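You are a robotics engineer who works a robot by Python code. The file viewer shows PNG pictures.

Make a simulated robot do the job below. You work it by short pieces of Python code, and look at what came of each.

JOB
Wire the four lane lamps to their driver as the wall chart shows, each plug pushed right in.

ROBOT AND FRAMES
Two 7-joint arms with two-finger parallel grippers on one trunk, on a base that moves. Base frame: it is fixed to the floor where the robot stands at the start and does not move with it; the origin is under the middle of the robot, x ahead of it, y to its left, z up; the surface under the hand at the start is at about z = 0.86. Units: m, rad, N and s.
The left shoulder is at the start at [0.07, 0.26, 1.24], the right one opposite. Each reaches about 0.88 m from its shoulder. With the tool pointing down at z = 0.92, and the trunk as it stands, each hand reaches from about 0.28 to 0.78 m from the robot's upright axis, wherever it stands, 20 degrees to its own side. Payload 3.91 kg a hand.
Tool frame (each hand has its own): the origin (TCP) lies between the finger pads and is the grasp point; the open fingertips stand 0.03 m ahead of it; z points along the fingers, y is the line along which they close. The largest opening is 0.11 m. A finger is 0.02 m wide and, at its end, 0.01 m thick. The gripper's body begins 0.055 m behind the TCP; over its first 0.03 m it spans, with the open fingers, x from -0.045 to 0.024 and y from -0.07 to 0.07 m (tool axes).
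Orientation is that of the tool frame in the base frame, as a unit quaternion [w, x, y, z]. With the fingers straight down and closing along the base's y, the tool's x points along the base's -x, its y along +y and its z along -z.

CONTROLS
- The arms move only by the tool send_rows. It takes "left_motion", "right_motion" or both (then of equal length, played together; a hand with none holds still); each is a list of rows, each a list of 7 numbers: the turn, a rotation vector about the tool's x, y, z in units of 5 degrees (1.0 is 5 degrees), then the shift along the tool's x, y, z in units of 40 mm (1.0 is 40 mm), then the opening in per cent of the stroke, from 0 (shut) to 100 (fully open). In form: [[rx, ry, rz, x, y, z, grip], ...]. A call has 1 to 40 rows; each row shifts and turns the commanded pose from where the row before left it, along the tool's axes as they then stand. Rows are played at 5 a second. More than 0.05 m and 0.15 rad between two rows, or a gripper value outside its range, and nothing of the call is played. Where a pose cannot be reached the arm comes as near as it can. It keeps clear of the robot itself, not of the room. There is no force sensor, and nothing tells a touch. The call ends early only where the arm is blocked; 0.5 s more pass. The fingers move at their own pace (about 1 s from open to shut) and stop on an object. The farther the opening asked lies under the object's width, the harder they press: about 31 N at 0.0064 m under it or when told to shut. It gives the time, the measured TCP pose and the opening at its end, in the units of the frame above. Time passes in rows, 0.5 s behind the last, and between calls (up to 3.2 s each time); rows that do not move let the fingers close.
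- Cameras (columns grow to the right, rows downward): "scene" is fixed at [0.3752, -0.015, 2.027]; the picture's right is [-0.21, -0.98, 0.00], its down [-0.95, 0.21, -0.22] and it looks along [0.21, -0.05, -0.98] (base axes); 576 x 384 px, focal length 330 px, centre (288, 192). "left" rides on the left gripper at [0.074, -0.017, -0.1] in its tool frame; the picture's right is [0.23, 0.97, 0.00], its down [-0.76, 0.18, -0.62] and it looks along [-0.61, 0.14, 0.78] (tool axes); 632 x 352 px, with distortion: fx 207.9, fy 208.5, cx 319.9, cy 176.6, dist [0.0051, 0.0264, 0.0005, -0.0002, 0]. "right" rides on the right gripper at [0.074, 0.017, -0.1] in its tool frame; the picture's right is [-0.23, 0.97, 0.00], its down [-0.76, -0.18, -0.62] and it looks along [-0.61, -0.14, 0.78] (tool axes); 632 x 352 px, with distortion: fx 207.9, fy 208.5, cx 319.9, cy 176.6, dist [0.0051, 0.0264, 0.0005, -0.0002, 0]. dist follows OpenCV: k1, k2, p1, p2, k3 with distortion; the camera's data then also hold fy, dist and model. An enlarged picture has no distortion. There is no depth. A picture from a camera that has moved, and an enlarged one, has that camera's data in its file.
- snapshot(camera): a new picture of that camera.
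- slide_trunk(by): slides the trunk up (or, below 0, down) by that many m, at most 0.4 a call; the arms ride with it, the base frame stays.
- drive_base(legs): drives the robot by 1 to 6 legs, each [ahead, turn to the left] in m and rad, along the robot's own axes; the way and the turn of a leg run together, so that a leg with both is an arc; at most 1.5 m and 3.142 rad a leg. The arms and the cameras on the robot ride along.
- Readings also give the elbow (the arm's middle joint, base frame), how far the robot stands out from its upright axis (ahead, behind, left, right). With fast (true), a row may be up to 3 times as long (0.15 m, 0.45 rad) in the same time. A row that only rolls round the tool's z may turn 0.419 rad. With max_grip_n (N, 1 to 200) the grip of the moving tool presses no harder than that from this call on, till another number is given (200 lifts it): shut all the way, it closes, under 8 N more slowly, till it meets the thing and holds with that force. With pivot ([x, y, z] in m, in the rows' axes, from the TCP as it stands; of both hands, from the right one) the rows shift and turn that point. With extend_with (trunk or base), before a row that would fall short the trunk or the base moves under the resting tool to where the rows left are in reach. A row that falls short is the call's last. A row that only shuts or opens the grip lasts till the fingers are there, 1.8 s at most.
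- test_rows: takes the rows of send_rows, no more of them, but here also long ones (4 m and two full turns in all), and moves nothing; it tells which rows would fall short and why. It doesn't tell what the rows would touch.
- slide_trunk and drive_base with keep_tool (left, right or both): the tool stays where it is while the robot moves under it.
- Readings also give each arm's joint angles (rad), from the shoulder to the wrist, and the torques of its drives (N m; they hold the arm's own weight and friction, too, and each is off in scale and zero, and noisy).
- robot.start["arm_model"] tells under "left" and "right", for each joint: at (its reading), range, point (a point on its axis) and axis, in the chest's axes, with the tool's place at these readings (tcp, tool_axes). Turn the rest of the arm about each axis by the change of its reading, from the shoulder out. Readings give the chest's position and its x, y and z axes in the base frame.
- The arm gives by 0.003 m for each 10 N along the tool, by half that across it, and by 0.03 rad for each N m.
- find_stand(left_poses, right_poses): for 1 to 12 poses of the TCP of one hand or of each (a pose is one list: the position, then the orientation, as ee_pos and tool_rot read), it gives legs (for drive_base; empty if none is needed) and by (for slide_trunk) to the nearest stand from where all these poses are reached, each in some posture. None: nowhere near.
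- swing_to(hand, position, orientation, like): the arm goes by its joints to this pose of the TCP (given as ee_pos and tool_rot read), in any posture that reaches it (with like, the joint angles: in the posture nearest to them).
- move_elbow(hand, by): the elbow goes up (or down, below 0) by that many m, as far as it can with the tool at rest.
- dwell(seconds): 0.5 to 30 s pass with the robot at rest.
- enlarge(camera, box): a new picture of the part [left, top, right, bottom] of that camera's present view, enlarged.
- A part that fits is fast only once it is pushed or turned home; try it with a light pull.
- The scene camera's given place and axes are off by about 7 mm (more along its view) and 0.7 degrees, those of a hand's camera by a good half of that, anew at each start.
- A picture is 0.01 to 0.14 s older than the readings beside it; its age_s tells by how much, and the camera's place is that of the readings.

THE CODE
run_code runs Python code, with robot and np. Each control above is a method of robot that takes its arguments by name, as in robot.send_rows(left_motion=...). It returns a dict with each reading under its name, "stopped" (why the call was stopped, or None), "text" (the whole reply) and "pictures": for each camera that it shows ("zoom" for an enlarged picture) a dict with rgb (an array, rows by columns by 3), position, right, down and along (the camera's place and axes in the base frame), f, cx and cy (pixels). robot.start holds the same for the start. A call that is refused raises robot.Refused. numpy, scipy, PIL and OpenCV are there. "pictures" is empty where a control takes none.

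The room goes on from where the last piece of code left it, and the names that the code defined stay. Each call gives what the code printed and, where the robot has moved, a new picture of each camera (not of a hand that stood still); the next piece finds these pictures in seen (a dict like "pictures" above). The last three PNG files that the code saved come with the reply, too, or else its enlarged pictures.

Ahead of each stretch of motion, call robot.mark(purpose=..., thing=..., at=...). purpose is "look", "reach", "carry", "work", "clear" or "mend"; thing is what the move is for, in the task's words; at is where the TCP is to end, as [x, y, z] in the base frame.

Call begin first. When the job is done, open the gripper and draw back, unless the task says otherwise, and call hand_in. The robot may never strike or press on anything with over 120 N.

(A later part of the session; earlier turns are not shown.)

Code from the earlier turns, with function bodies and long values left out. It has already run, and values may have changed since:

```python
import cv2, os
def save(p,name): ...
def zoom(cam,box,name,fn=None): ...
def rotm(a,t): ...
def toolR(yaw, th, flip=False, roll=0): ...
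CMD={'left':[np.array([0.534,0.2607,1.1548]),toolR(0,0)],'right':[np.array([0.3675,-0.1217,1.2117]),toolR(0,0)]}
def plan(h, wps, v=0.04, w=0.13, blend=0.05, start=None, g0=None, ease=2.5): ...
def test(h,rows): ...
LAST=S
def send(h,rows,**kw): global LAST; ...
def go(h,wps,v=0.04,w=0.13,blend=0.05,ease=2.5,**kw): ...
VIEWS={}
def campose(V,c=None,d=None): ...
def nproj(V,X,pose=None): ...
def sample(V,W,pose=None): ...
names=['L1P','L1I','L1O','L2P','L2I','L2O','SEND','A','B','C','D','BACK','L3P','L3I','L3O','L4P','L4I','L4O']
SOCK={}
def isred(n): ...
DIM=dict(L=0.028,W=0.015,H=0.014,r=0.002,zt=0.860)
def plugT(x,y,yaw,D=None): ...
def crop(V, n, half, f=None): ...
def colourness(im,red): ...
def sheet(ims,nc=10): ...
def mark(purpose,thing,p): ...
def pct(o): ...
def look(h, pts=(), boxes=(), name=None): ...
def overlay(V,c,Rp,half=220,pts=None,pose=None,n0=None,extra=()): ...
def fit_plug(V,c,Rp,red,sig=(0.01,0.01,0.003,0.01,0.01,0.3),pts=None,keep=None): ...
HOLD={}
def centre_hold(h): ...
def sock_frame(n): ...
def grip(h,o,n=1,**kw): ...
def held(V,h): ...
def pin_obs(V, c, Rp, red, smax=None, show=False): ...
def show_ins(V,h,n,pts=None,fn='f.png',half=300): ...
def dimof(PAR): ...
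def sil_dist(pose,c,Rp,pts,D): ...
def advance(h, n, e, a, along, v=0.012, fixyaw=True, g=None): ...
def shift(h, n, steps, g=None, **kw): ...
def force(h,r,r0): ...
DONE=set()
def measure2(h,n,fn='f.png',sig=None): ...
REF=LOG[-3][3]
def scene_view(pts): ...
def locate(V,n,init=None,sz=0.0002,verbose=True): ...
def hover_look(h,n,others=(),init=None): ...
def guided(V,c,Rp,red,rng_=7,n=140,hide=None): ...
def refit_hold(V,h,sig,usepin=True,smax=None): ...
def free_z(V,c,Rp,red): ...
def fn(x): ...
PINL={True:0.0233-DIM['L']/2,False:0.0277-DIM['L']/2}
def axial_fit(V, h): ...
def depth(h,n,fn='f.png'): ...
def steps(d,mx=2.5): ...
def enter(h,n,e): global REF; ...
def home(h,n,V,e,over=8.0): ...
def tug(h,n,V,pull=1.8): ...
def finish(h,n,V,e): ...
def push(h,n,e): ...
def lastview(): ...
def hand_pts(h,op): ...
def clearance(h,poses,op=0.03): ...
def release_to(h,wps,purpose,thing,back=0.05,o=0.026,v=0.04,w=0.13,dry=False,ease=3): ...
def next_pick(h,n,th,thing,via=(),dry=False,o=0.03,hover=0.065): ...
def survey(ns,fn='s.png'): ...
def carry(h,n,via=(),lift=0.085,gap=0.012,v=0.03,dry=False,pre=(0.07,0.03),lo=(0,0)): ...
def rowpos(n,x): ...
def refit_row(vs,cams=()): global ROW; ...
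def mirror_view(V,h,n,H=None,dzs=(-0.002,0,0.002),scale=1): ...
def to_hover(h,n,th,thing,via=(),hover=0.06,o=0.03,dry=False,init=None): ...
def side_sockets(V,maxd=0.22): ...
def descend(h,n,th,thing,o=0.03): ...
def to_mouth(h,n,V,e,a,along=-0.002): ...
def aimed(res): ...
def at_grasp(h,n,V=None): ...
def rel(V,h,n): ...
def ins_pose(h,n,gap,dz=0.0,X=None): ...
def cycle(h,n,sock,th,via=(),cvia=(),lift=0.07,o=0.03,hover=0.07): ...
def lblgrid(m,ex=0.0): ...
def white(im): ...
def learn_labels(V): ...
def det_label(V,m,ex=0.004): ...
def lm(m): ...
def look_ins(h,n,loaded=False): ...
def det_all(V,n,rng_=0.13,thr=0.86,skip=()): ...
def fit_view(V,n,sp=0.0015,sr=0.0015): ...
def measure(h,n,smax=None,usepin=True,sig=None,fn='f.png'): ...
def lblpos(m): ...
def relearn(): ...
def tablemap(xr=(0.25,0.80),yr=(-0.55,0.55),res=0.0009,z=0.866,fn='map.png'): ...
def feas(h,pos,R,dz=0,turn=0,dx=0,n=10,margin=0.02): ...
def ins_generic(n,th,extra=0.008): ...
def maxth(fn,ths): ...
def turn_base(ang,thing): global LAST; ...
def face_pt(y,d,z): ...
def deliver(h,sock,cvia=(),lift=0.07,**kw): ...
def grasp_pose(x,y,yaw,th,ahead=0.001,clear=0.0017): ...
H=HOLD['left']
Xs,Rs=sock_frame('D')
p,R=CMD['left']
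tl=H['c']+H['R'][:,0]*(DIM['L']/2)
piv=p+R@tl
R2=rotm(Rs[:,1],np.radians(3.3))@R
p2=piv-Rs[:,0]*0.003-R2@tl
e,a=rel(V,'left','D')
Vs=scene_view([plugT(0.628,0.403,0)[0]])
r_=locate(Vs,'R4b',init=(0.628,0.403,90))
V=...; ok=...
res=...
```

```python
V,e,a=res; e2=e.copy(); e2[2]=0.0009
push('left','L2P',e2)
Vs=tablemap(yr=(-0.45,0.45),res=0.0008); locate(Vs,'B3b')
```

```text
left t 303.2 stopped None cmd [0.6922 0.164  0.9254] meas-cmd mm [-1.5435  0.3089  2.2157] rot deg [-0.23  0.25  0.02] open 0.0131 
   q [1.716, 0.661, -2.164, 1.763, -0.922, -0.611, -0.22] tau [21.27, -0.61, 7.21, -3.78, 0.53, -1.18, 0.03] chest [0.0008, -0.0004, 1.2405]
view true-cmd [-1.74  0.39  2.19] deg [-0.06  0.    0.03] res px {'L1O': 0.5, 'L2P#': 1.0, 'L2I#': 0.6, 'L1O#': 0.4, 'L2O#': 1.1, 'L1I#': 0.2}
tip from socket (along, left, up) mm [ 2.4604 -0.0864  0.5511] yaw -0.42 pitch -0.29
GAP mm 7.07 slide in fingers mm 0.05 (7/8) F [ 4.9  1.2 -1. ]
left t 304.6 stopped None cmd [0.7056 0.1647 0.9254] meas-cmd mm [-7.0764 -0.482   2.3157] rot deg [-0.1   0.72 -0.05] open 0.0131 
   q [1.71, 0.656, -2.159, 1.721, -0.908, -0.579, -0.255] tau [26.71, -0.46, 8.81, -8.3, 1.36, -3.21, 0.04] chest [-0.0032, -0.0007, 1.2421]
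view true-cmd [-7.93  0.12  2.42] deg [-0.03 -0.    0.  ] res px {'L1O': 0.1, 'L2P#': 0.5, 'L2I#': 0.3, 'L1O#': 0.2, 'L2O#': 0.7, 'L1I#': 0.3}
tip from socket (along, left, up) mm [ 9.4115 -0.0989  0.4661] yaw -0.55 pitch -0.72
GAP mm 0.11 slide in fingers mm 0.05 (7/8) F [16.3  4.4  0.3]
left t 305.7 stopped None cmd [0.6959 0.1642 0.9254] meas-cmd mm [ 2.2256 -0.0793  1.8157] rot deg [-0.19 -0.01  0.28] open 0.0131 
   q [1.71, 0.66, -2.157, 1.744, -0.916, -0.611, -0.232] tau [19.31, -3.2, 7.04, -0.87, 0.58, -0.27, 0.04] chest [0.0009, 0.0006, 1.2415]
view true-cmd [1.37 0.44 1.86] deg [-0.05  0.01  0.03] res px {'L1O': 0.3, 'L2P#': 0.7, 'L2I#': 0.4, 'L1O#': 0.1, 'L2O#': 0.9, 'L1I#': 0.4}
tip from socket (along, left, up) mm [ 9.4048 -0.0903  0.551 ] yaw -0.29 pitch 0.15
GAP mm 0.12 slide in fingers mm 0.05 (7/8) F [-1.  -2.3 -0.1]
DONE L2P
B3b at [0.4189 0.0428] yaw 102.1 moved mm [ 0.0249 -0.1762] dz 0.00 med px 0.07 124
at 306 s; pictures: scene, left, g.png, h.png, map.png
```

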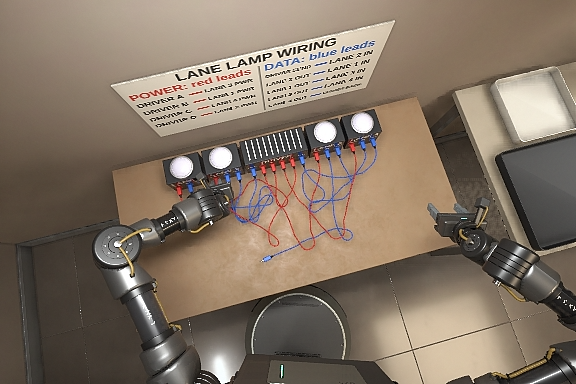

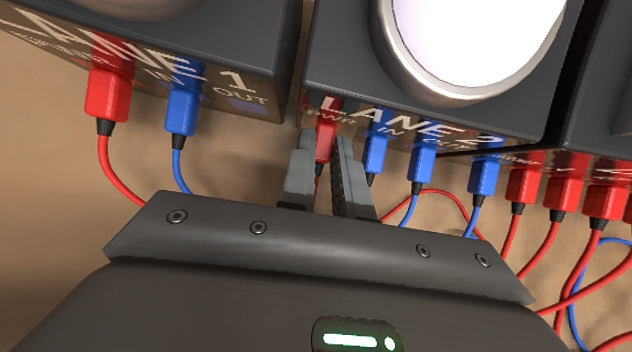

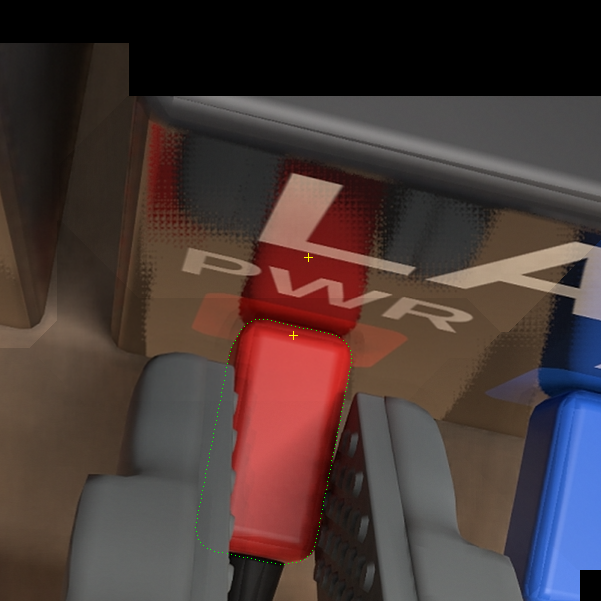

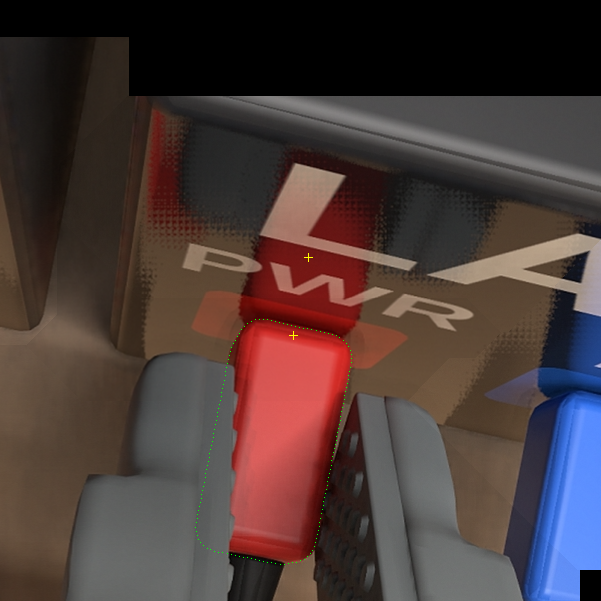

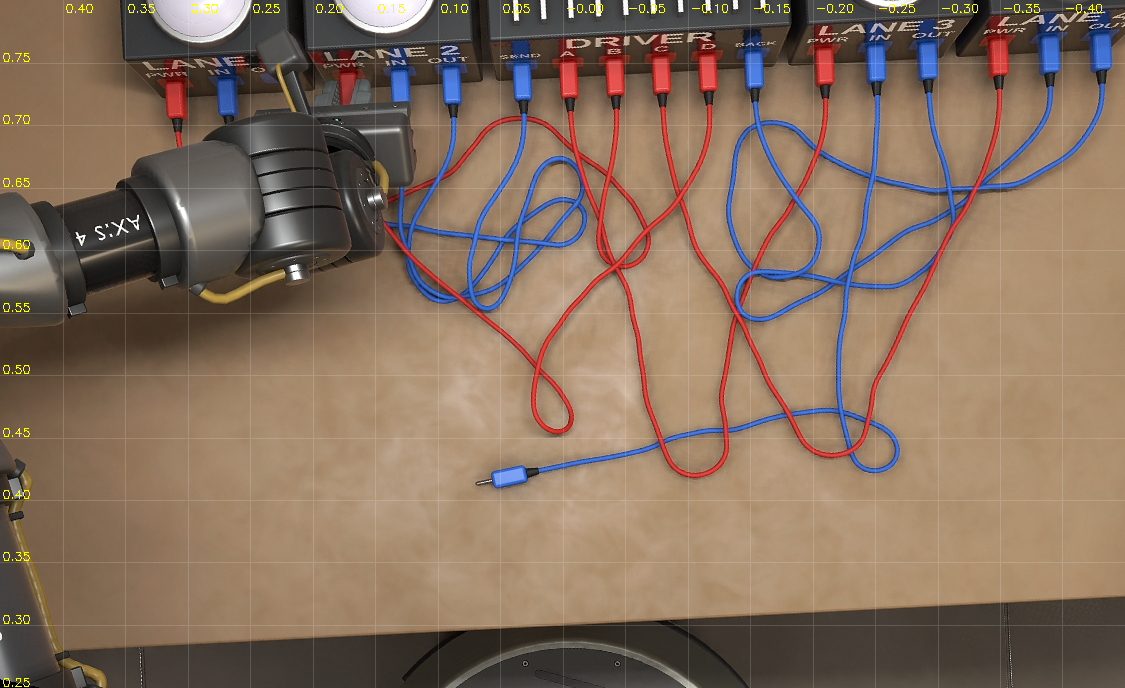

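```python
CMD['left'][0]=CMD['left'][0]+[0,0,0.0005]
V,ok=next_pick('left','B3b',37,'blue lead plug for LANE 1 OUT',hover=0.085)
if ok:
    p0,R0=CMD['left']; Rv=toolR(25,37,True); pv=np.array([0.565,0.185,0.975])
    rows,poses=plan('left',[(p0+[0,0.015,0.075],R0,0),(pv,Rv,0)],v=0.025,w=0.11,blend=0.04,g0=0,ease=3); t=test('left',rows); print(len(rows),t,clearance('left',poses,0.014))
    if 'every row' in t:
        grip('left',0); mark('carry','blue lead plug to LANE 1 OUT',ins_pose('left','L1O',0.012)[0]); send('left',rows)
        Vs=tablemap(yr=(-0.45,0.45),res=0.0008)
```

```text
20 every row is in reach clear mm: fingers-box 32 body-box 84 body-table 48 body-plugs 110
left t 306.3 stopped None cmd [0.6959 0.1642 0.9259] meas-cmd mm [-0.3744 -1.8793  2.0157] rot deg [ 0.03 -0.11  0.35] open 0.0259 
   q [1.709, 0.658, -2.157, 1.745, -0.918, -0.614, -0.229] tau [20.71, -1.12, 6.88, -1.88, 0.35, -0.48, 0.01] chest [-0.0009, -0.0007, 1.24]
left t 310.7 stopped None cmd [0.4225 0.0261 0.8926] meas-cmd mm [ 1.9876 -1.9417  0.4641] rot deg [ 0.11 -0.36 -0.  ] open 0.029 
   q [1.735, -0.209, -2.356, 1.655, -1.278, 0.503, 2.154] tau [18.97, 1.07, 4.0, -1.81, -0.84, 0.41, 0.02] chest [-0.0008, -0.0005, 1.2398]
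B3b at [0.4167 0.0429] yaw 102.0 moved mm [-2.2431  0.1271] dz -0.75 med px 0.59 107
size-based dz -1.17 mm, med 0.14 n 115
in tool mm [-0.5404 -2.8427 31.6593] yaw off 0.2
19 every row is in reach clear mm: fingers-box 133 body-box 165 body-table 52 body-plugs 164
left t 311.3 stopped None cmd [0.4225 0.0261 0.8926] meas-cmd mm [ 1.9876 -2.2417  0.3641] rot deg [ 0.11 -0.36 -0.  ] open 0.0132 
   q [1.733, -0.209, -2.356, 1.655, -1.278, 0.503, 2.154] tau [18.81, 1.45, 3.56, -2.36, -1.02, 0.38, -0.01] chest [-0.0008, -0.0007, 1.2398]
left t 315.6 stopped None cmd [0.565 0.185 0.975] meas-cmd mm [-0.5 -0.8 -1. ] rot deg [-0.02 -0.39  0.05] open 0.0132 
   q [1.997, 0.337, -2.482, 2.243, -1.257, -0.517, 0.969] tau [18.46, -2.33, 3.23, -1.24, -1.1, -0.36, 0.14] chest [0.0004, -0.0001, 1.2396]
at 316 s; pictures: scene, left, g.png, map.png
```

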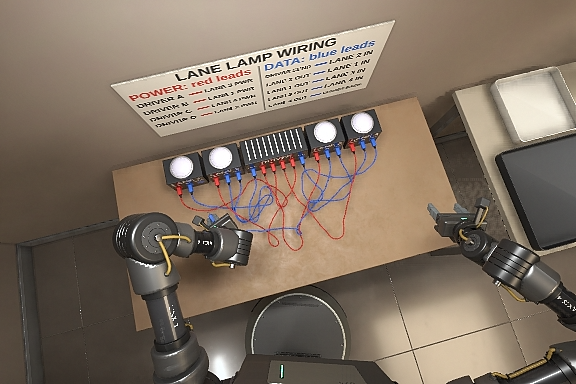

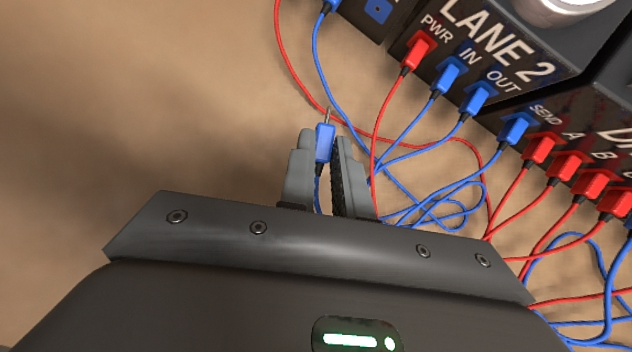

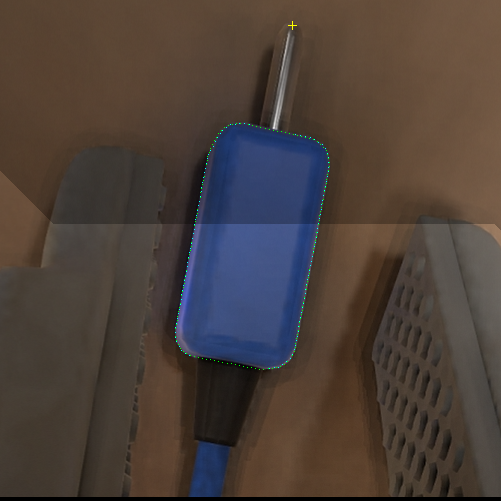

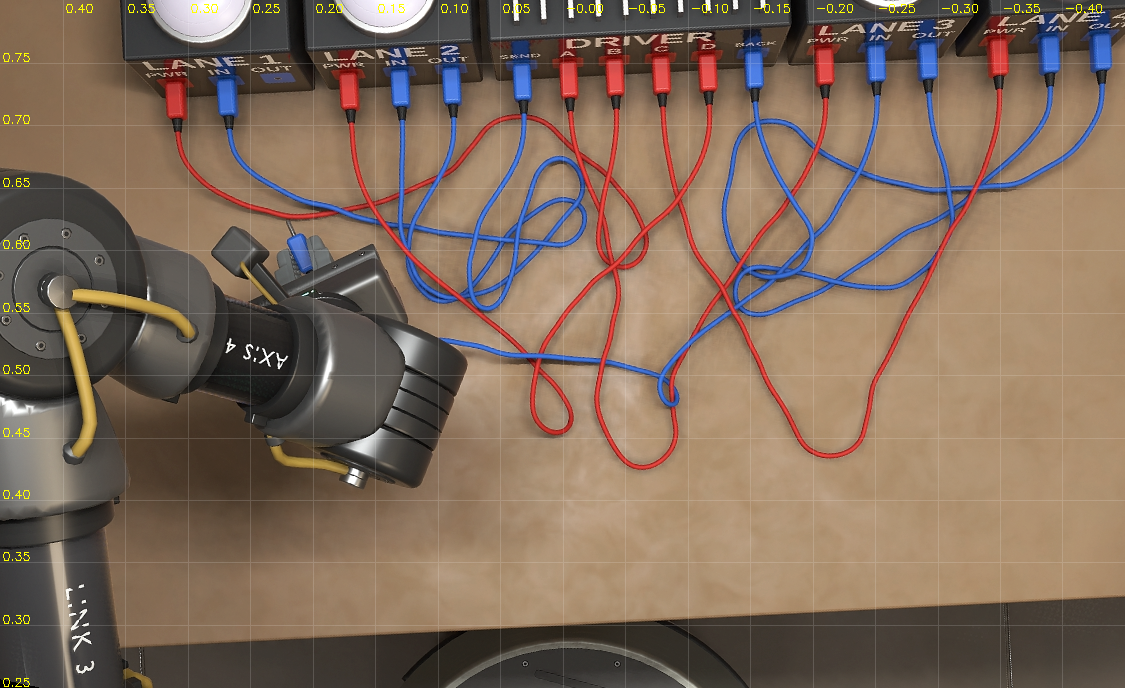

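```python
Xc=np.array([0.49,-0.085,0.875]); n=nproj(VIEWS['S0'],Xc); u,v=288+329.6*n[0],192+329.6*n[1]
zoom('scene',[u-36,v-28,u+36,v+20],'a')
Vr=look('right',[Xc]); z=Vr['T'][0] if Vr['T'] else None
if z: save(z,'b.png')
Vl=look('left',[Xc]); 
if Vl['T']: save(Vl['T'][0],'c.png')
print(LAST['left_joint torques'])
```

```text
[18.46, -2.33, 3.23, -1.24, -1.1, -0.36, 0.14]
at 316 s; pictures: a.png, b.png, c.png
```

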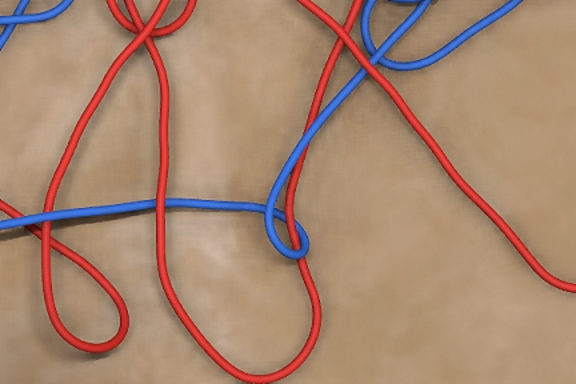

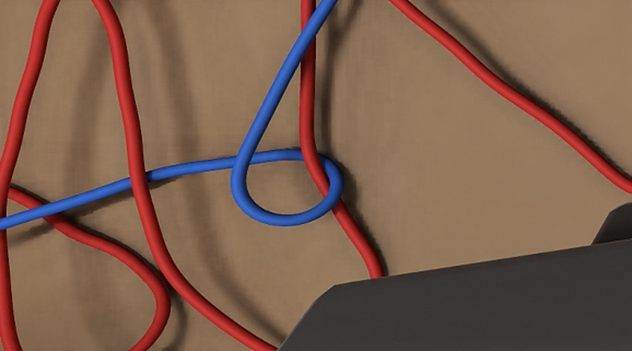

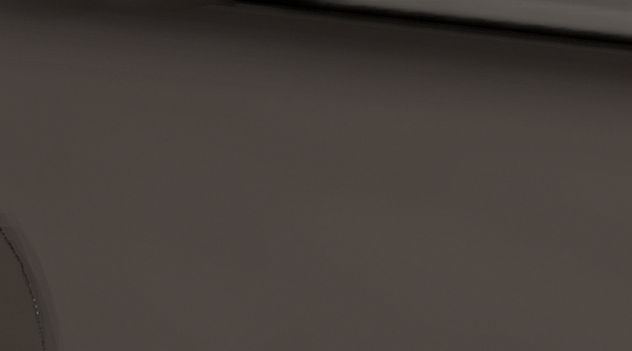

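```python
p2,R1=ins_pose('left','L1O',0.05,0.012); pm,_=ins_pose('left','L1O',0.085,0.035)
rows,poses=plan('left',[(pm,R1,0),(p2,R1,0)],v=0.015,w=0.07,blend=0.03,ease=2); t=test('left',rows); print(len(rows),t,clearance('left',poses,0.014))
if 'every row' in t:
    send('left',rows); Vs=tablemap(yr=(-0.45,0.45),res=0.0008)
    n=nproj(VIEWS['S0'],np.array([0.6,-0.08,0.875])); u,v=288+329.6*n[0],192+329.6*n[1]; zoom('scene',[u-54,v-42,u+54,v+30],'a')
```

```text
11 every row is in reach clear mm: fingers-box 70 body-box 104 body-table 94 body-plugs 108
left t 318.2 stopped None cmd [0.631  0.2165 0.9383] meas-cmd mm [ 1.385  -1.0964  2.4685] rot deg [0.36 0.06 0.3 ] open 0.0132 
   q [1.745, 0.841, -2.149, 2.032, -1.03, -0.728, -0.154] tau [17.35, -2.02, 6.18, -0.93, 0.11, -0.72, 0.01] chest [0.0011, 0.0003, 1.2416]
at 318 s; pictures: scene, left, map.png, a.png
```

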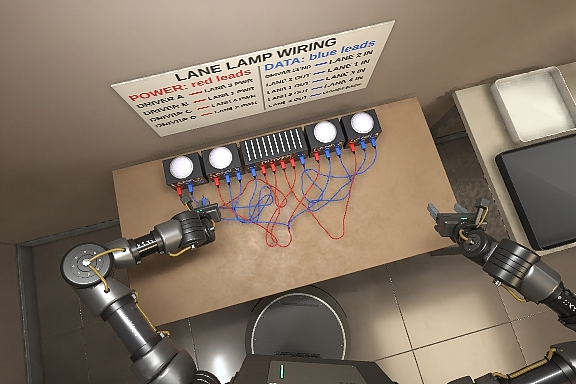

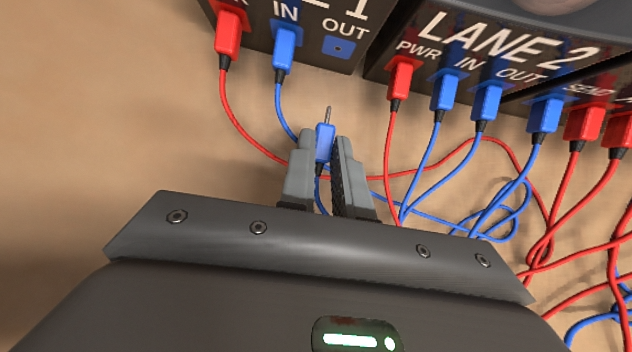

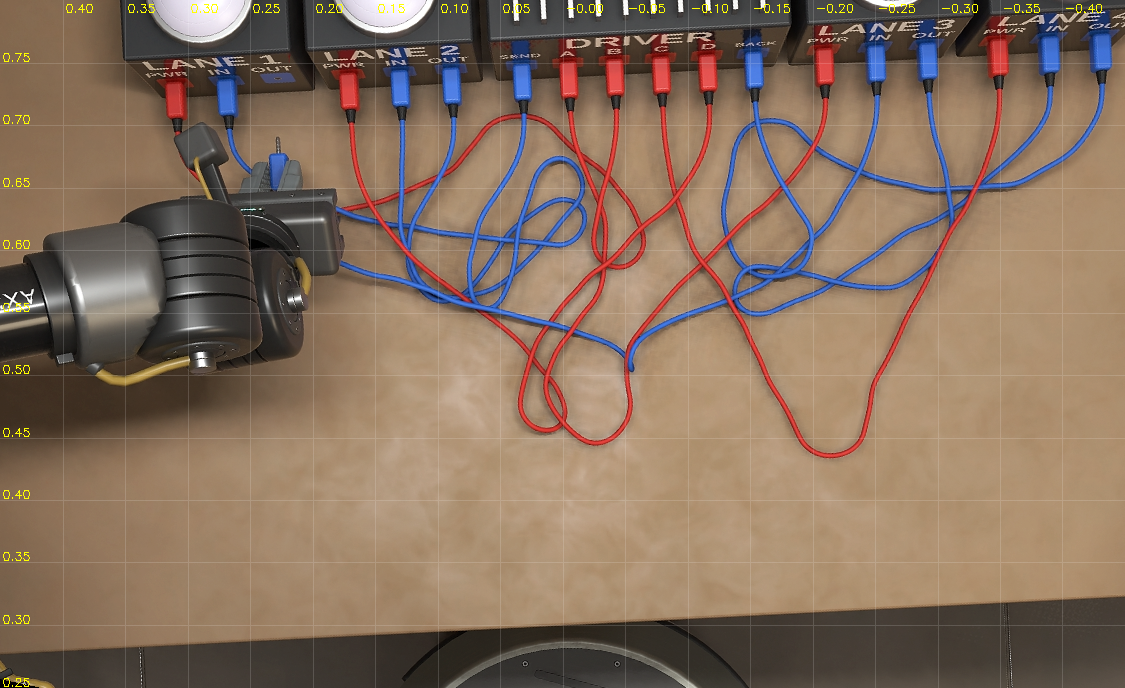

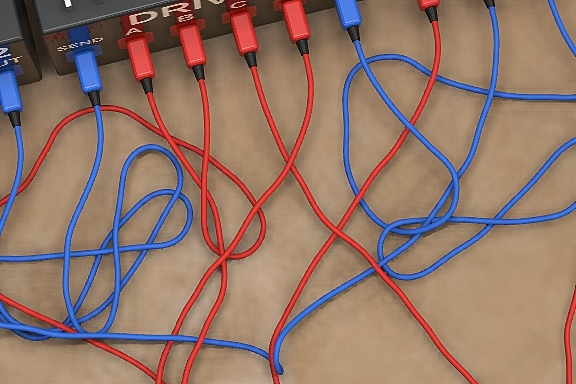

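```python
p1,R1=ins_pose('left','L1O',0.012,0.0)
go('left',[(p1,R1,0)],v=0.01,ease=2.5)
res=measure('left','L1O'); h='left'
lat=-HOLD[h]['c'][1]; z=float(np.clip(-3.0*(lat-0.0001),-0.0016,0.0002)); print('lat %.2f -> zoff %.2f'%(lat*1e3,z*1e3)); HOLD[h]['zoff']=z
res=(res[0],*rel(res[0],h,'L1O'))
if abs(res[1][1])<0.004 and abs(res[1][2])<0.004 and -0.017<res[1][0]<-0.006 and abs(res[2][1])<0.06: res=to_mouth('left','L1O',*res)
```

```text
7 rows
left t 319.8 stopped None cmd [0.669  0.2185 0.9263] meas-cmd mm [-0.5641  0.4372  0.4685] rot deg [0.29 0.06 0.15] open 0.0132 
   q [1.7, 0.84, -2.129, 1.88, -0.918, -0.675, -0.321] tau [18.33, -1.54, 7.36, -1.47, 0.37, -0.67, 0.05] chest [0.0011, 0.0004, 1.2416]
view true-cmd [-0.97  1.03  0.79] deg [-0.05 -0.01 -0.01] res px {'L1O': 0.1, 'L1O#': 0.7, 'L1I#': 0.2, 'L2P#': 0.5, 'L1P#': 1.3, 'L2I#': 2.2}
hold change mm [ 0.1831  0.3974 -0.0171] deg [-0.07  0.   -0.75] med px 0.84 71 pin off 0.05 r 1.60 res -0.2 | free dz -0.64
tip from socket (along, left, up) mm [-12.7206   1.3178   0.7959] yaw -0.48 pitch 0.02
lat 0.40 -> zoff -0.89
tip from socket (along, left, up) mm [-12.7206   1.3194   0.8036] yaw -0.48 pitch 0.02
4 rows
left t 321.0 stopped None cmd [0.6783 0.2181 0.9262] meas-cmd mm [-0.8048  0.6231  2.0184] rot deg [ 0.18 -0.05 -0.13] open 0.0132 
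   q [1.698, 0.834, -2.122, 1.843, -0.906, -0.654, -0.347] tau [18.24, -1.9, 6.8, -1.98, 0.36, -0.71, -0.04] chest [0.001, 0.0004, 1.2416]
view true-cmd [-0.69  1.05  2.43] deg [-0.01 -0.01 -0.04] res px {'L1O': 0.2, 'L1O#': 0.1, 'L1I#': 0.1, 'L2P#': 0.5, 'L1P#': 0.8, 'L2I#': 1.8}
hold change mm [ 0.0094  0.0125 -0.0142] deg [-0.07  0.    0.01] med px 0.82 71 pin off 0.05 r 1.65 res -0.3 | free dz -0.65
tip from socket (along, left, up) mm [-3.0855  0.4768  2.351 ] yaw -0.45 pitch 0.10
at 321 s; pictures: scene, left, f.png, m.png
```

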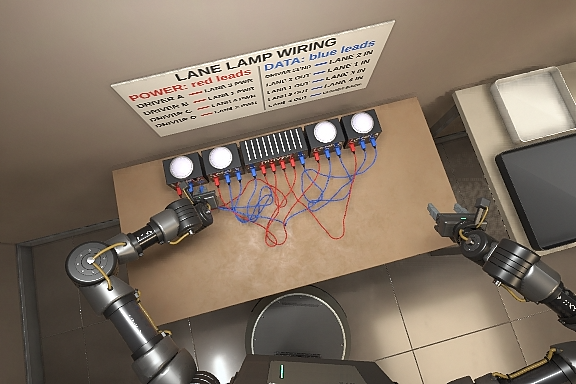

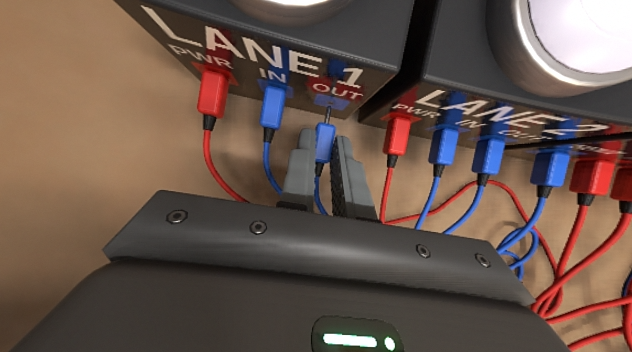

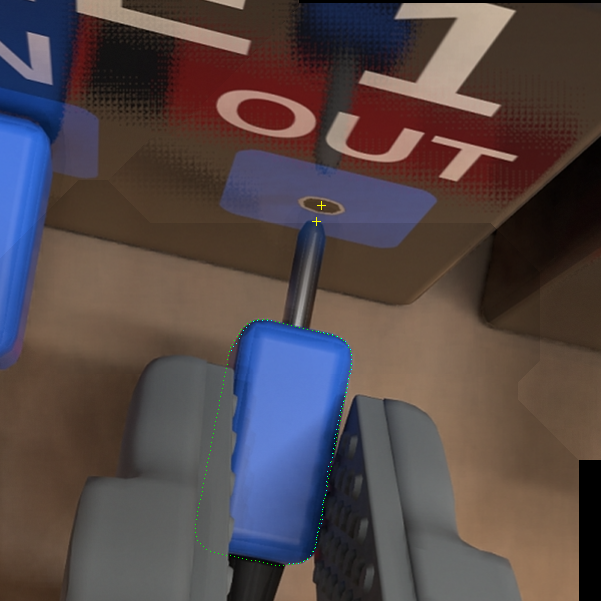

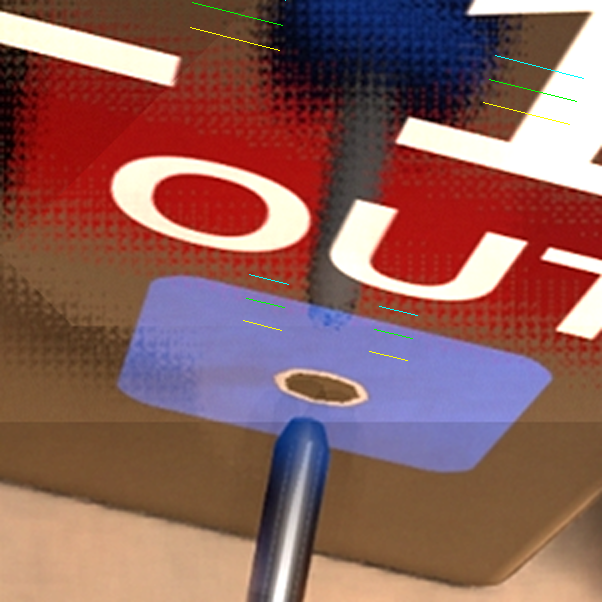

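```python
V,e,a=res; e2=e.copy(); e2[2]=0.002
push('left','L1O',e2)
```

```text
left t 322.4 stopped None cmd [0.685  0.2179 0.9242] meas-cmd mm [-3.006  -0.2467  3.0184] rot deg [ 0.33 -0.05  0.16] open 0.0132 
   q [1.689, 0.827, -2.121, 1.819, -0.892, -0.646, -0.365] tau [18.5, -2.14, 7.36, -2.54, 0.71, -0.78, 0.03] chest [-0.0003, 0.0011, 1.2423]
view true-cmd [-2.81  0.8   1.61] deg [-0.02  0.    0.03] res px {'L1O#': 0.1, 'L1I#': 0.2, 'L2P#': 0.5, 'L1P#': 0.8, 'L2I#': 0.8}
tip from socket (along, left, up) mm [ 1.4354 -0.2027 -0.5265] yaw -0.48 pitch 0.04
GAP mm 12.49 slide in fingers mm 0.05 (7/8) F [ 2.5 -0.3 -1.2]
left t 324.1 stopped None cmd [0.7027 0.2189 0.9242] meas-cmd mm [-7.805   0.6361  2.6184] rot deg [ 0.39  0.43 -0.05] open 0.0132 
   q [1.688, 0.812, -2.129, 1.754, -0.86, -0.6, -0.408] tau [22.33, -0.47, 8.5, -6.63, 1.55, -2.49, -0.04] chest [-0.0036, 0.0001, 1.2439]
view true-cmd [-7.85  0.52  2.71] deg [-0.04 -0.    0.02] res px {'L1O#': 0.4, 'L1I#': 0.2, 'L2P#': 0.2, 'L1P#': 0.8, 'L2I#': 1.4}
tip from socket (along, left, up) mm [13.8684 -0.2222  0.1344] yaw -0.61 pitch -0.50
GAP mm 0.06 slide in fingers mm -0.00 (6/8) F [13.3  3.9 -2.2]
left t 325.1 stopped None cmd [0.6931 0.2184 0.9242] meas-cmd mm [1.8981 0.3337 1.1184] rot deg [ 0.37 -0.41  0.05] open 0.0132 
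   q [1.686, 0.817, -2.128, 1.778, -0.862, -0.634, -0.394] tau [16.06, -2.26, 5.6, 0.09, 0.39, 0.5, 0.04] chest [0.0006, 0.0013, 1.2452]
view true-cmd [1.34 0.86 2.02] deg [-0.02 -0.   -0.02] res px {'L1O#': 0.3, 'L1I#': 0.0, 'L2P#': 0.3, 'L1P#': 0.4, 'L2I#': 1.1}
tip from socket (along, left, up) mm [13.88   -0.2037  0.2309] yaw -0.35 pitch 0.46
GAP mm 0.05 slide in fingers mm 0.05 (6/8) F [-3.3 -3.1 -2.8]
DONE L1O
at 325 s; pictures: scene, left, f.png, g.png, h.png
```

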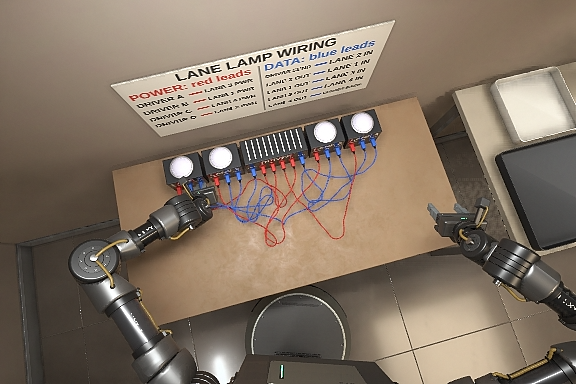

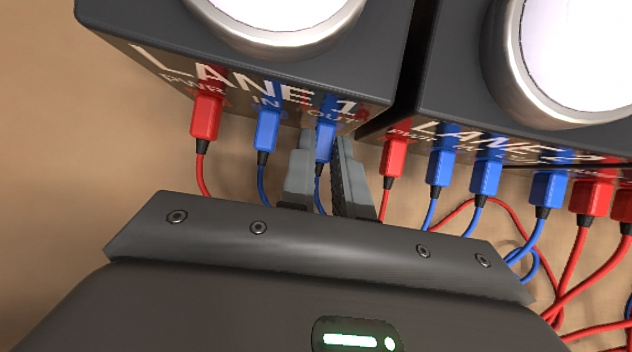

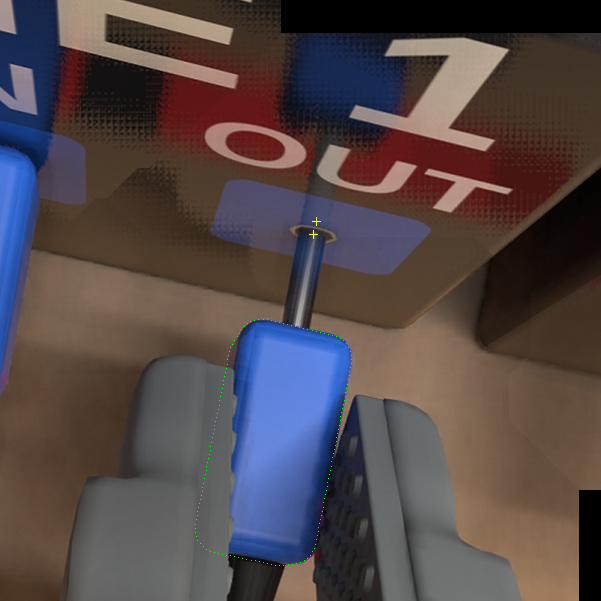

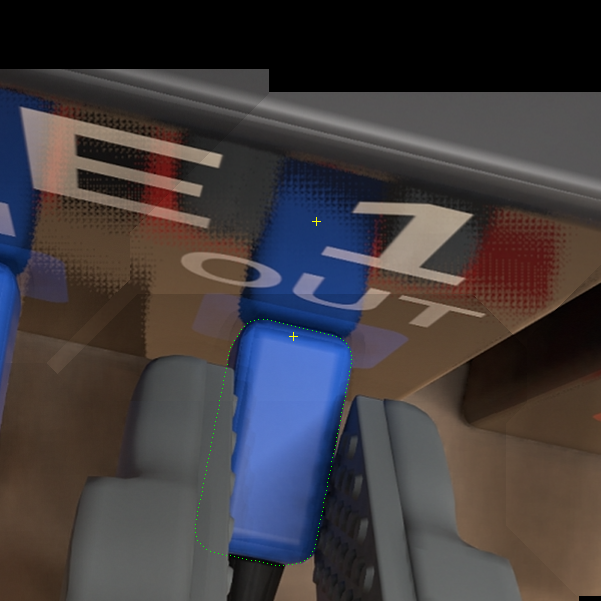

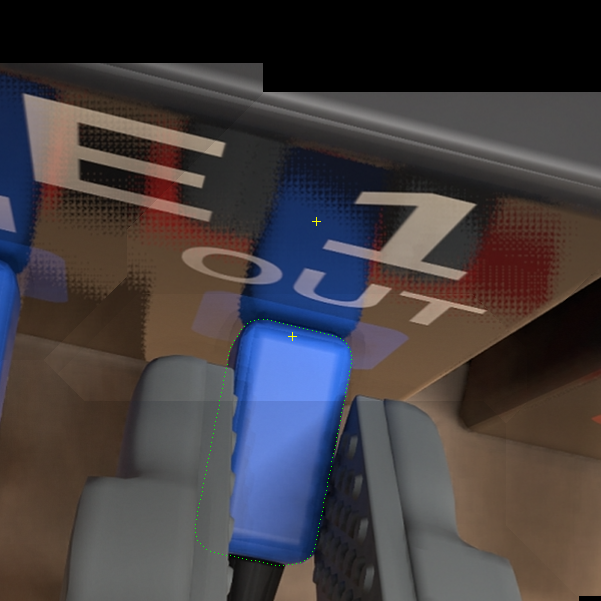

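```python
release_to('left',[(np.array([0.53,0.24,1.10]),CMD['left'][1],100)],'clear','left hand, all plugs done')
Vs=tablemap(xr=(0.38,0.86),yr=(-0.48,0.37),res=0.00065,z=0.9)
def rowstrip(V,ms,fn=None):
    ims=[]
    for m in ms:
        Xs,Rs=sock_frame(m); ss=np.arange(0.012,-0.046,-0.0002); tt=np.arange(0.014,-0.014,-0.0002)
        im=sample(V,Xs+[0,0,0.004]+ss[:,None,None]*Rs[:,0]+tt[None,:,None]*Rs[:,1])[0].astype(np.uint8).copy()
        for s in(0,-0.0275): r_=int((0.012-s)/0.0002); cv2.line(im,(0,r_),(25,r_),(0,255,0),1); cv2.line(im,(115,r_),(140,r_),(0,255,0),1)
        cv2.putText(im,m,(2,285),0,0.5,(255,255,255),1); ims.append(im)
    return sheet(ims,9)
Vq=scene_view([SOCK[m]+[-0.014,0,0] for m in names]); save(rowstrip(Vq,names),'f.png')
def protrusion(V,m):
    Xs,Rs=sock_frame(m); c=Xs-Rs[:,0]*DIM['L']/2; red=isred(m); pose=campose(V)
    pts=guided(V,c,Rs,red,7); A,B=nproj(V,np.array([c,c-Rs[:,0]*0.014])); u=(pts-A)@(B-A)/((B-A)@(B-A)); return pts[u>0],c,Rs
# rear end of each plug body along its axis, from the scene camera
for m in names:
    Xs,Rs=sock_frame(m); ss=np.arange(-0.02,-0.036,-0.00005); tt=np.arange(-0.002,0.00201,0.0002)
    pr=colourness(sample(Vq,Xs+[0,0,0.004]+ss[:,None,None]*Rs[:,0]+tt[None,:,None]*Rs[:,1])[0].mean(1),isred(m))
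    hi=np.median(pr[:90]); lo=pr[200:280].min(); j=np.where(pr<(hi+lo)/2)[0][0]; print(m,'%.2f'%(-ss[j]*1e3),end='  ')
```

```text
10 left hand would fall short: row 9, 10 (row 9: joint 3, 4 at its end (1 is at the shoulder); short by 0.006 m and 0.0 rad; the last pose is in reach with the trunk moved by -0.05 m; with extend_with the robot looks for a place from which the rows are in reach) clear mm: fingers-box 31 body-box 84 body-table 127 body-plugs 111
L1P 26.25  L1I 22.80  L1O 24.40  L2P 27.75  L2I 27.40  L2O 27.50  SEND 27.35  A 27.85  B 27.80  C 27.95  D 28.15  BACK 27.40  L3P 27.90  L3I 27.35  L3O 27.35  L4P 27.65  L4I 27.40  L4O 27.35
at 325 s; pictures: scene, map.png, f.png
```

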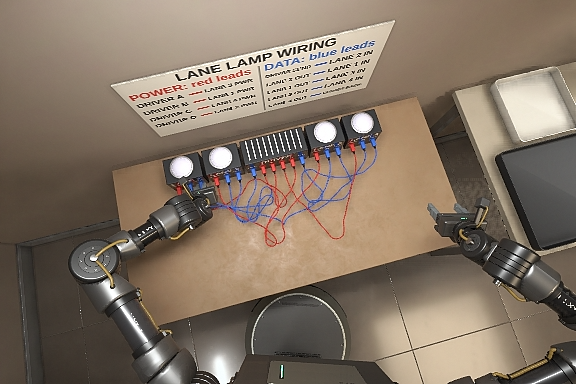

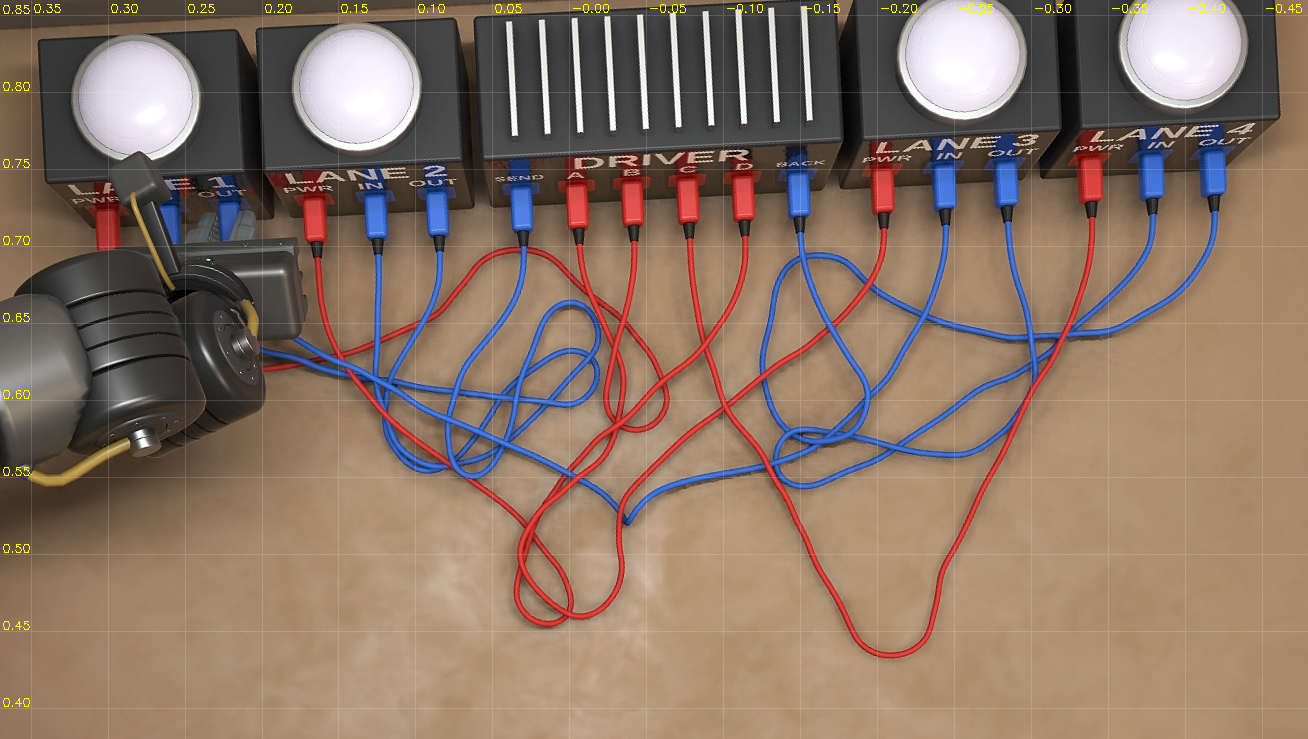

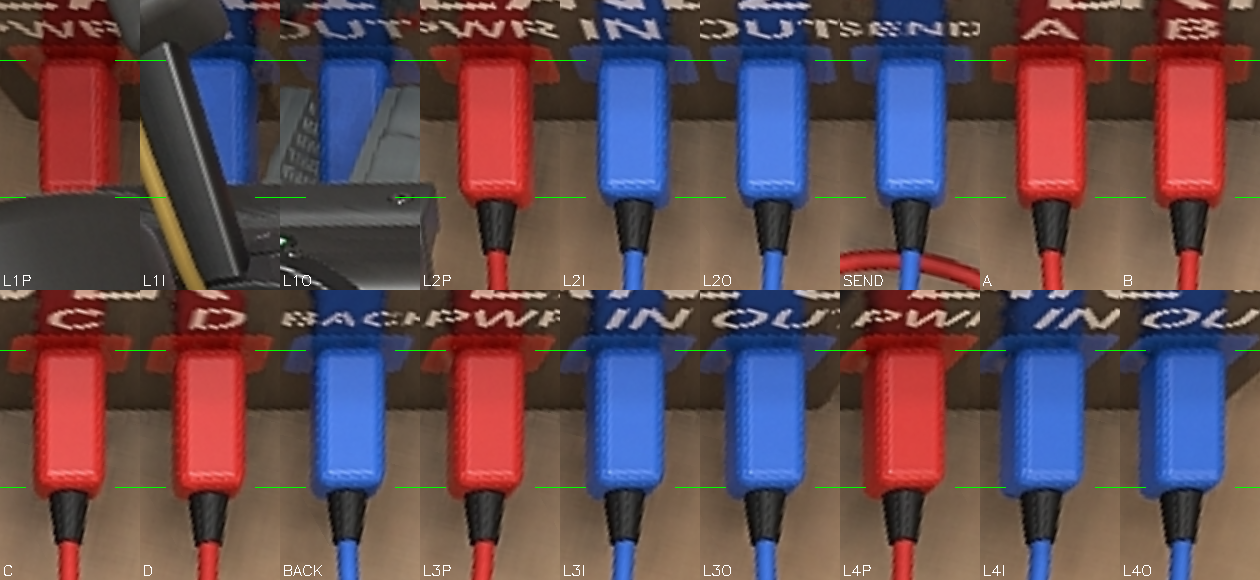

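```python
release_to('left',[(np.array([0.55,0.24,1.09]),toolR(3,28,True),100)],'clear','left hand, all plugs done')
Vs=tablemap(xr=(0.38,0.86),yr=(-0.48,0.37),res=0.00065,z=0.9)
Vq=scene_view([SOCK[m]+[-0.014,0,0] for m in names]); save(rowstrip(Vq,names),'f.png')
def rear_ends(Vq,ms):
    for m in ms:
        Xs,Rs=sock_frame(m); ss=np.arange(-0.02,-0.036,-0.00005); tt=np.arange(-0.002,0.00201,0.0002)
        pr=colourness(sample(Vq,Xs+[0,0,0.004]+ss[:,None,None]*Rs[:,0]+tt[None,:,None]*Rs[:,1])[0].mean(1),isred(m))
        hi=np.median(pr[:90]); lo=pr[200:280].min(); j=np.where(pr<(hi+lo)/2)[0]; print(m,'%.2f'%(-ss[j[0]]*1e3) if len(j) else None,end='  ')
    print()
rear_ends(Vq,names)
Vr=look('right',[SOCK[m]+[-0.014,0,0] for m in names[6:]]); 
im,ok,f=crop(Vr,nproj(Vr,SOCK['D']+[-0.014,0,0]),260); save(im.astype(np.uint8),'g.png')
```

```text
9 every row is in reach clear mm: fingers-box 33 body-box 86 body-table 130 body-plugs 115
left t 326.0 stopped None cmd [0.6931 0.2184 0.9242] meas-cmd mm [-2.5019  0.7337  1.6184] rot deg [-0.24 -0.43  0.09] open 0.0257 
   q [1.682, 0.82, -2.126, 1.784, -0.857, -0.635, -0.391] tau [19.76, -1.31, 6.88, -1.71, 0.58, -0.45, -0.01] chest [0.0002, 0.0014, 1.2451]
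left t 328.3 stopped None cmd [0.55 0.24 1.09] meas-cmd mm [-3.9 -0.3  2.6] rot deg [ 0.1  -0.38  0.45] open 0.1097 
   q [2.288, 0.913, -2.171, 2.388, -1.332, -0.209, 0.134] tau [12.83, -7.82, 6.37, -4.0, -0.13, -0.36, 0.0] chest [-0.0002, -0.0008, 1.2413]
L1P 27.80  L1I 27.50  L1O 27.70  L2P 27.80  L2I 27.40  L2O 27.55  SEND 27.40  A 27.85  B 27.80  C 27.95  D 28.20  BACK 27.40  L3P 27.90  L3I 27.35  L3O 27.35  L4P 27.65  L4I 27.40  L4O 27.35
at 328 s; pictures: scene, left, map.png, f.png, g.png
```

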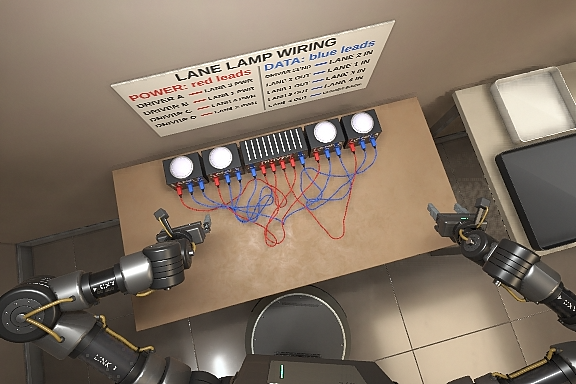

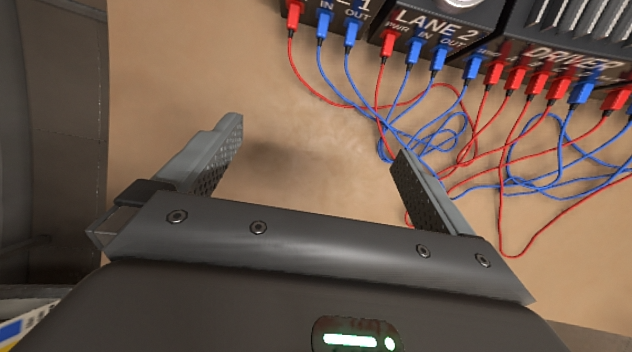

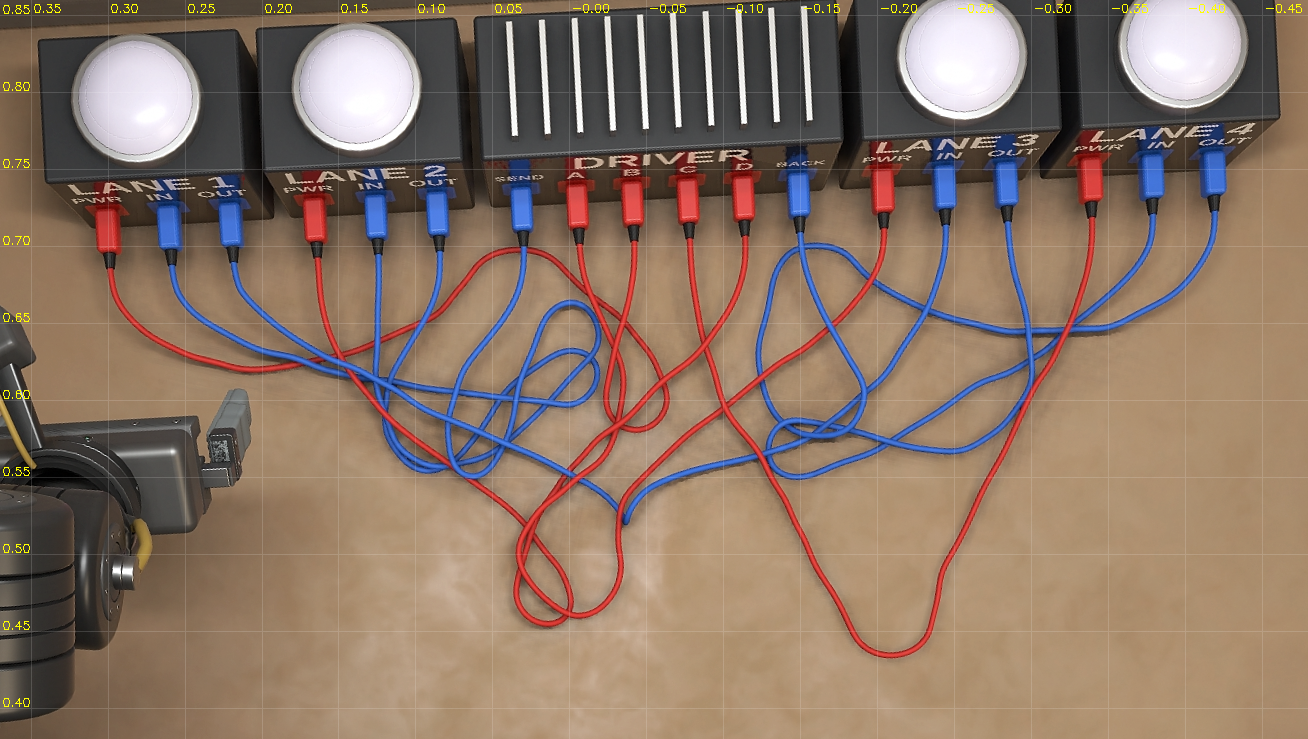

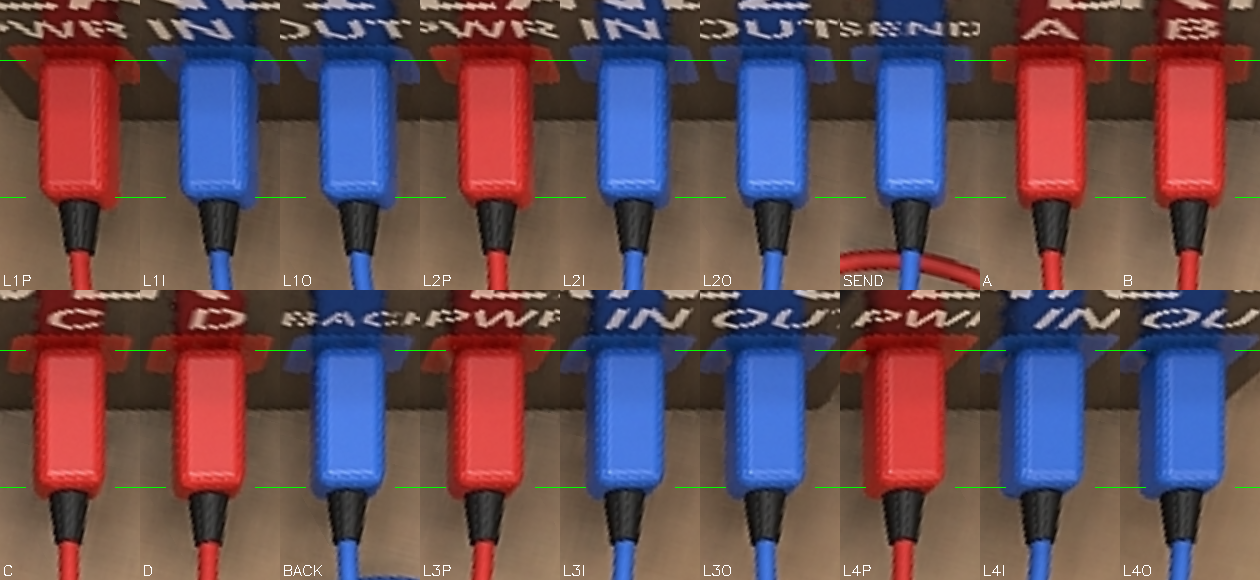

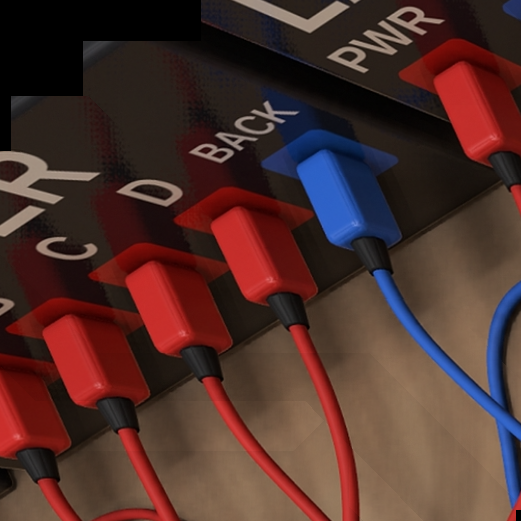

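```python
LAST=robot.dwell(seconds=3.0)
Vq=scene_view([SOCK[m]+[-0.014,0,0] for m in names]); rear_ends(Vq,names)
Vr=look('right',[SOCK[m]+[-0.014,0,0] for m in ['A','B','C','D','L3P']]); Vl=look('left',[SOCK[m]+[-0.014,0,0] for m in ['A','B','C','D','L3P']])
# place of each plug's boot end, from three cameras, relative to its socket
def bootend(V,m):
    Xs,Rs=sock_frame(m); c=Xs-Rs[:,0]*0.0377; pc,_=campose(V); e=np.cross(Rs[:,0],c-pc); e/=np.linalg.norm(e)
    ss=np.arange(0.005,-0.006,-0.00005); tt=np.arange(-0.007,0.007,0.00005); im=sample(V,c+ss[:,None,None]*Rs[:,0]+tt[None,:,None]*e)[0]; d=colourness(im,True)
    row=d[-50:].mean(0); w=np.clip(row-0.5*row.max(),0,None); j=int((w*np.arange(len(w))).sum()/w.sum()); pr=d[:,j-12:j+12].mean(1); hi=np.median(pr[-50:]); i=np.where(pr<hi/2)[0][-1]
    X=c+ss[i]*Rs[:,0]+tt[j]*e; return pc,(X-pc)/np.linalg.norm(X-pc)
for m in['A','B','C','D']:
    A=np.zeros((3,3));b=np.zeros(3)
    for V_ in(Vq,Vr,Vl):
        pc,d=bootend(V_,m); M=np.eye(3)-np.outer(d,d); A+=M; b+=M@pc
    Xs,Rs=sock_frame(m); print(m,(Rs.T@(np.linalg.solve(A,b)-Xs)*1e3).round(2))
zoom('scene',[155,105,395,265],'a')
```

```text
L1P 27.80  L1I 27.50  L1O 27.70  L2P 27.80  L2I 27.40  L2O 27.55  SEND 27.35  A 27.85  B 27.80  C 27.95  D 28.20  BACK 27.40  L3P 27.90  L3I 27.35  L3O 27.35  L4P 27.65  L4I 27.40  L4O 27.40  
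A [-36.69  -0.03  -0.41]
B [-36.65   0.51  -0.49]
C [-36.64   0.18  -0.88]
D [-36.79   0.18  -1.37]
at 331 s; pictures: scene, a.png
```

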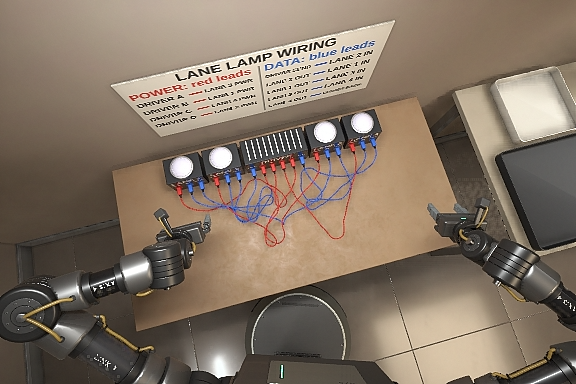

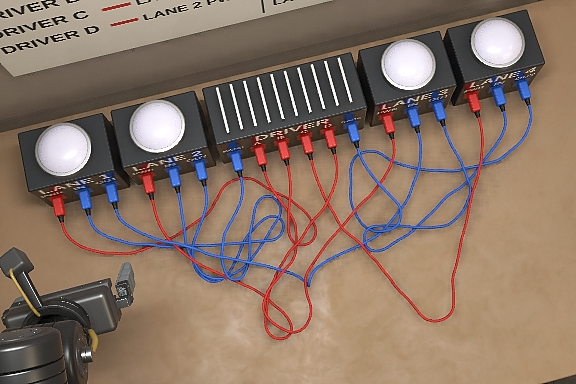

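Request:
hand_in()

```text
Handed in.
```

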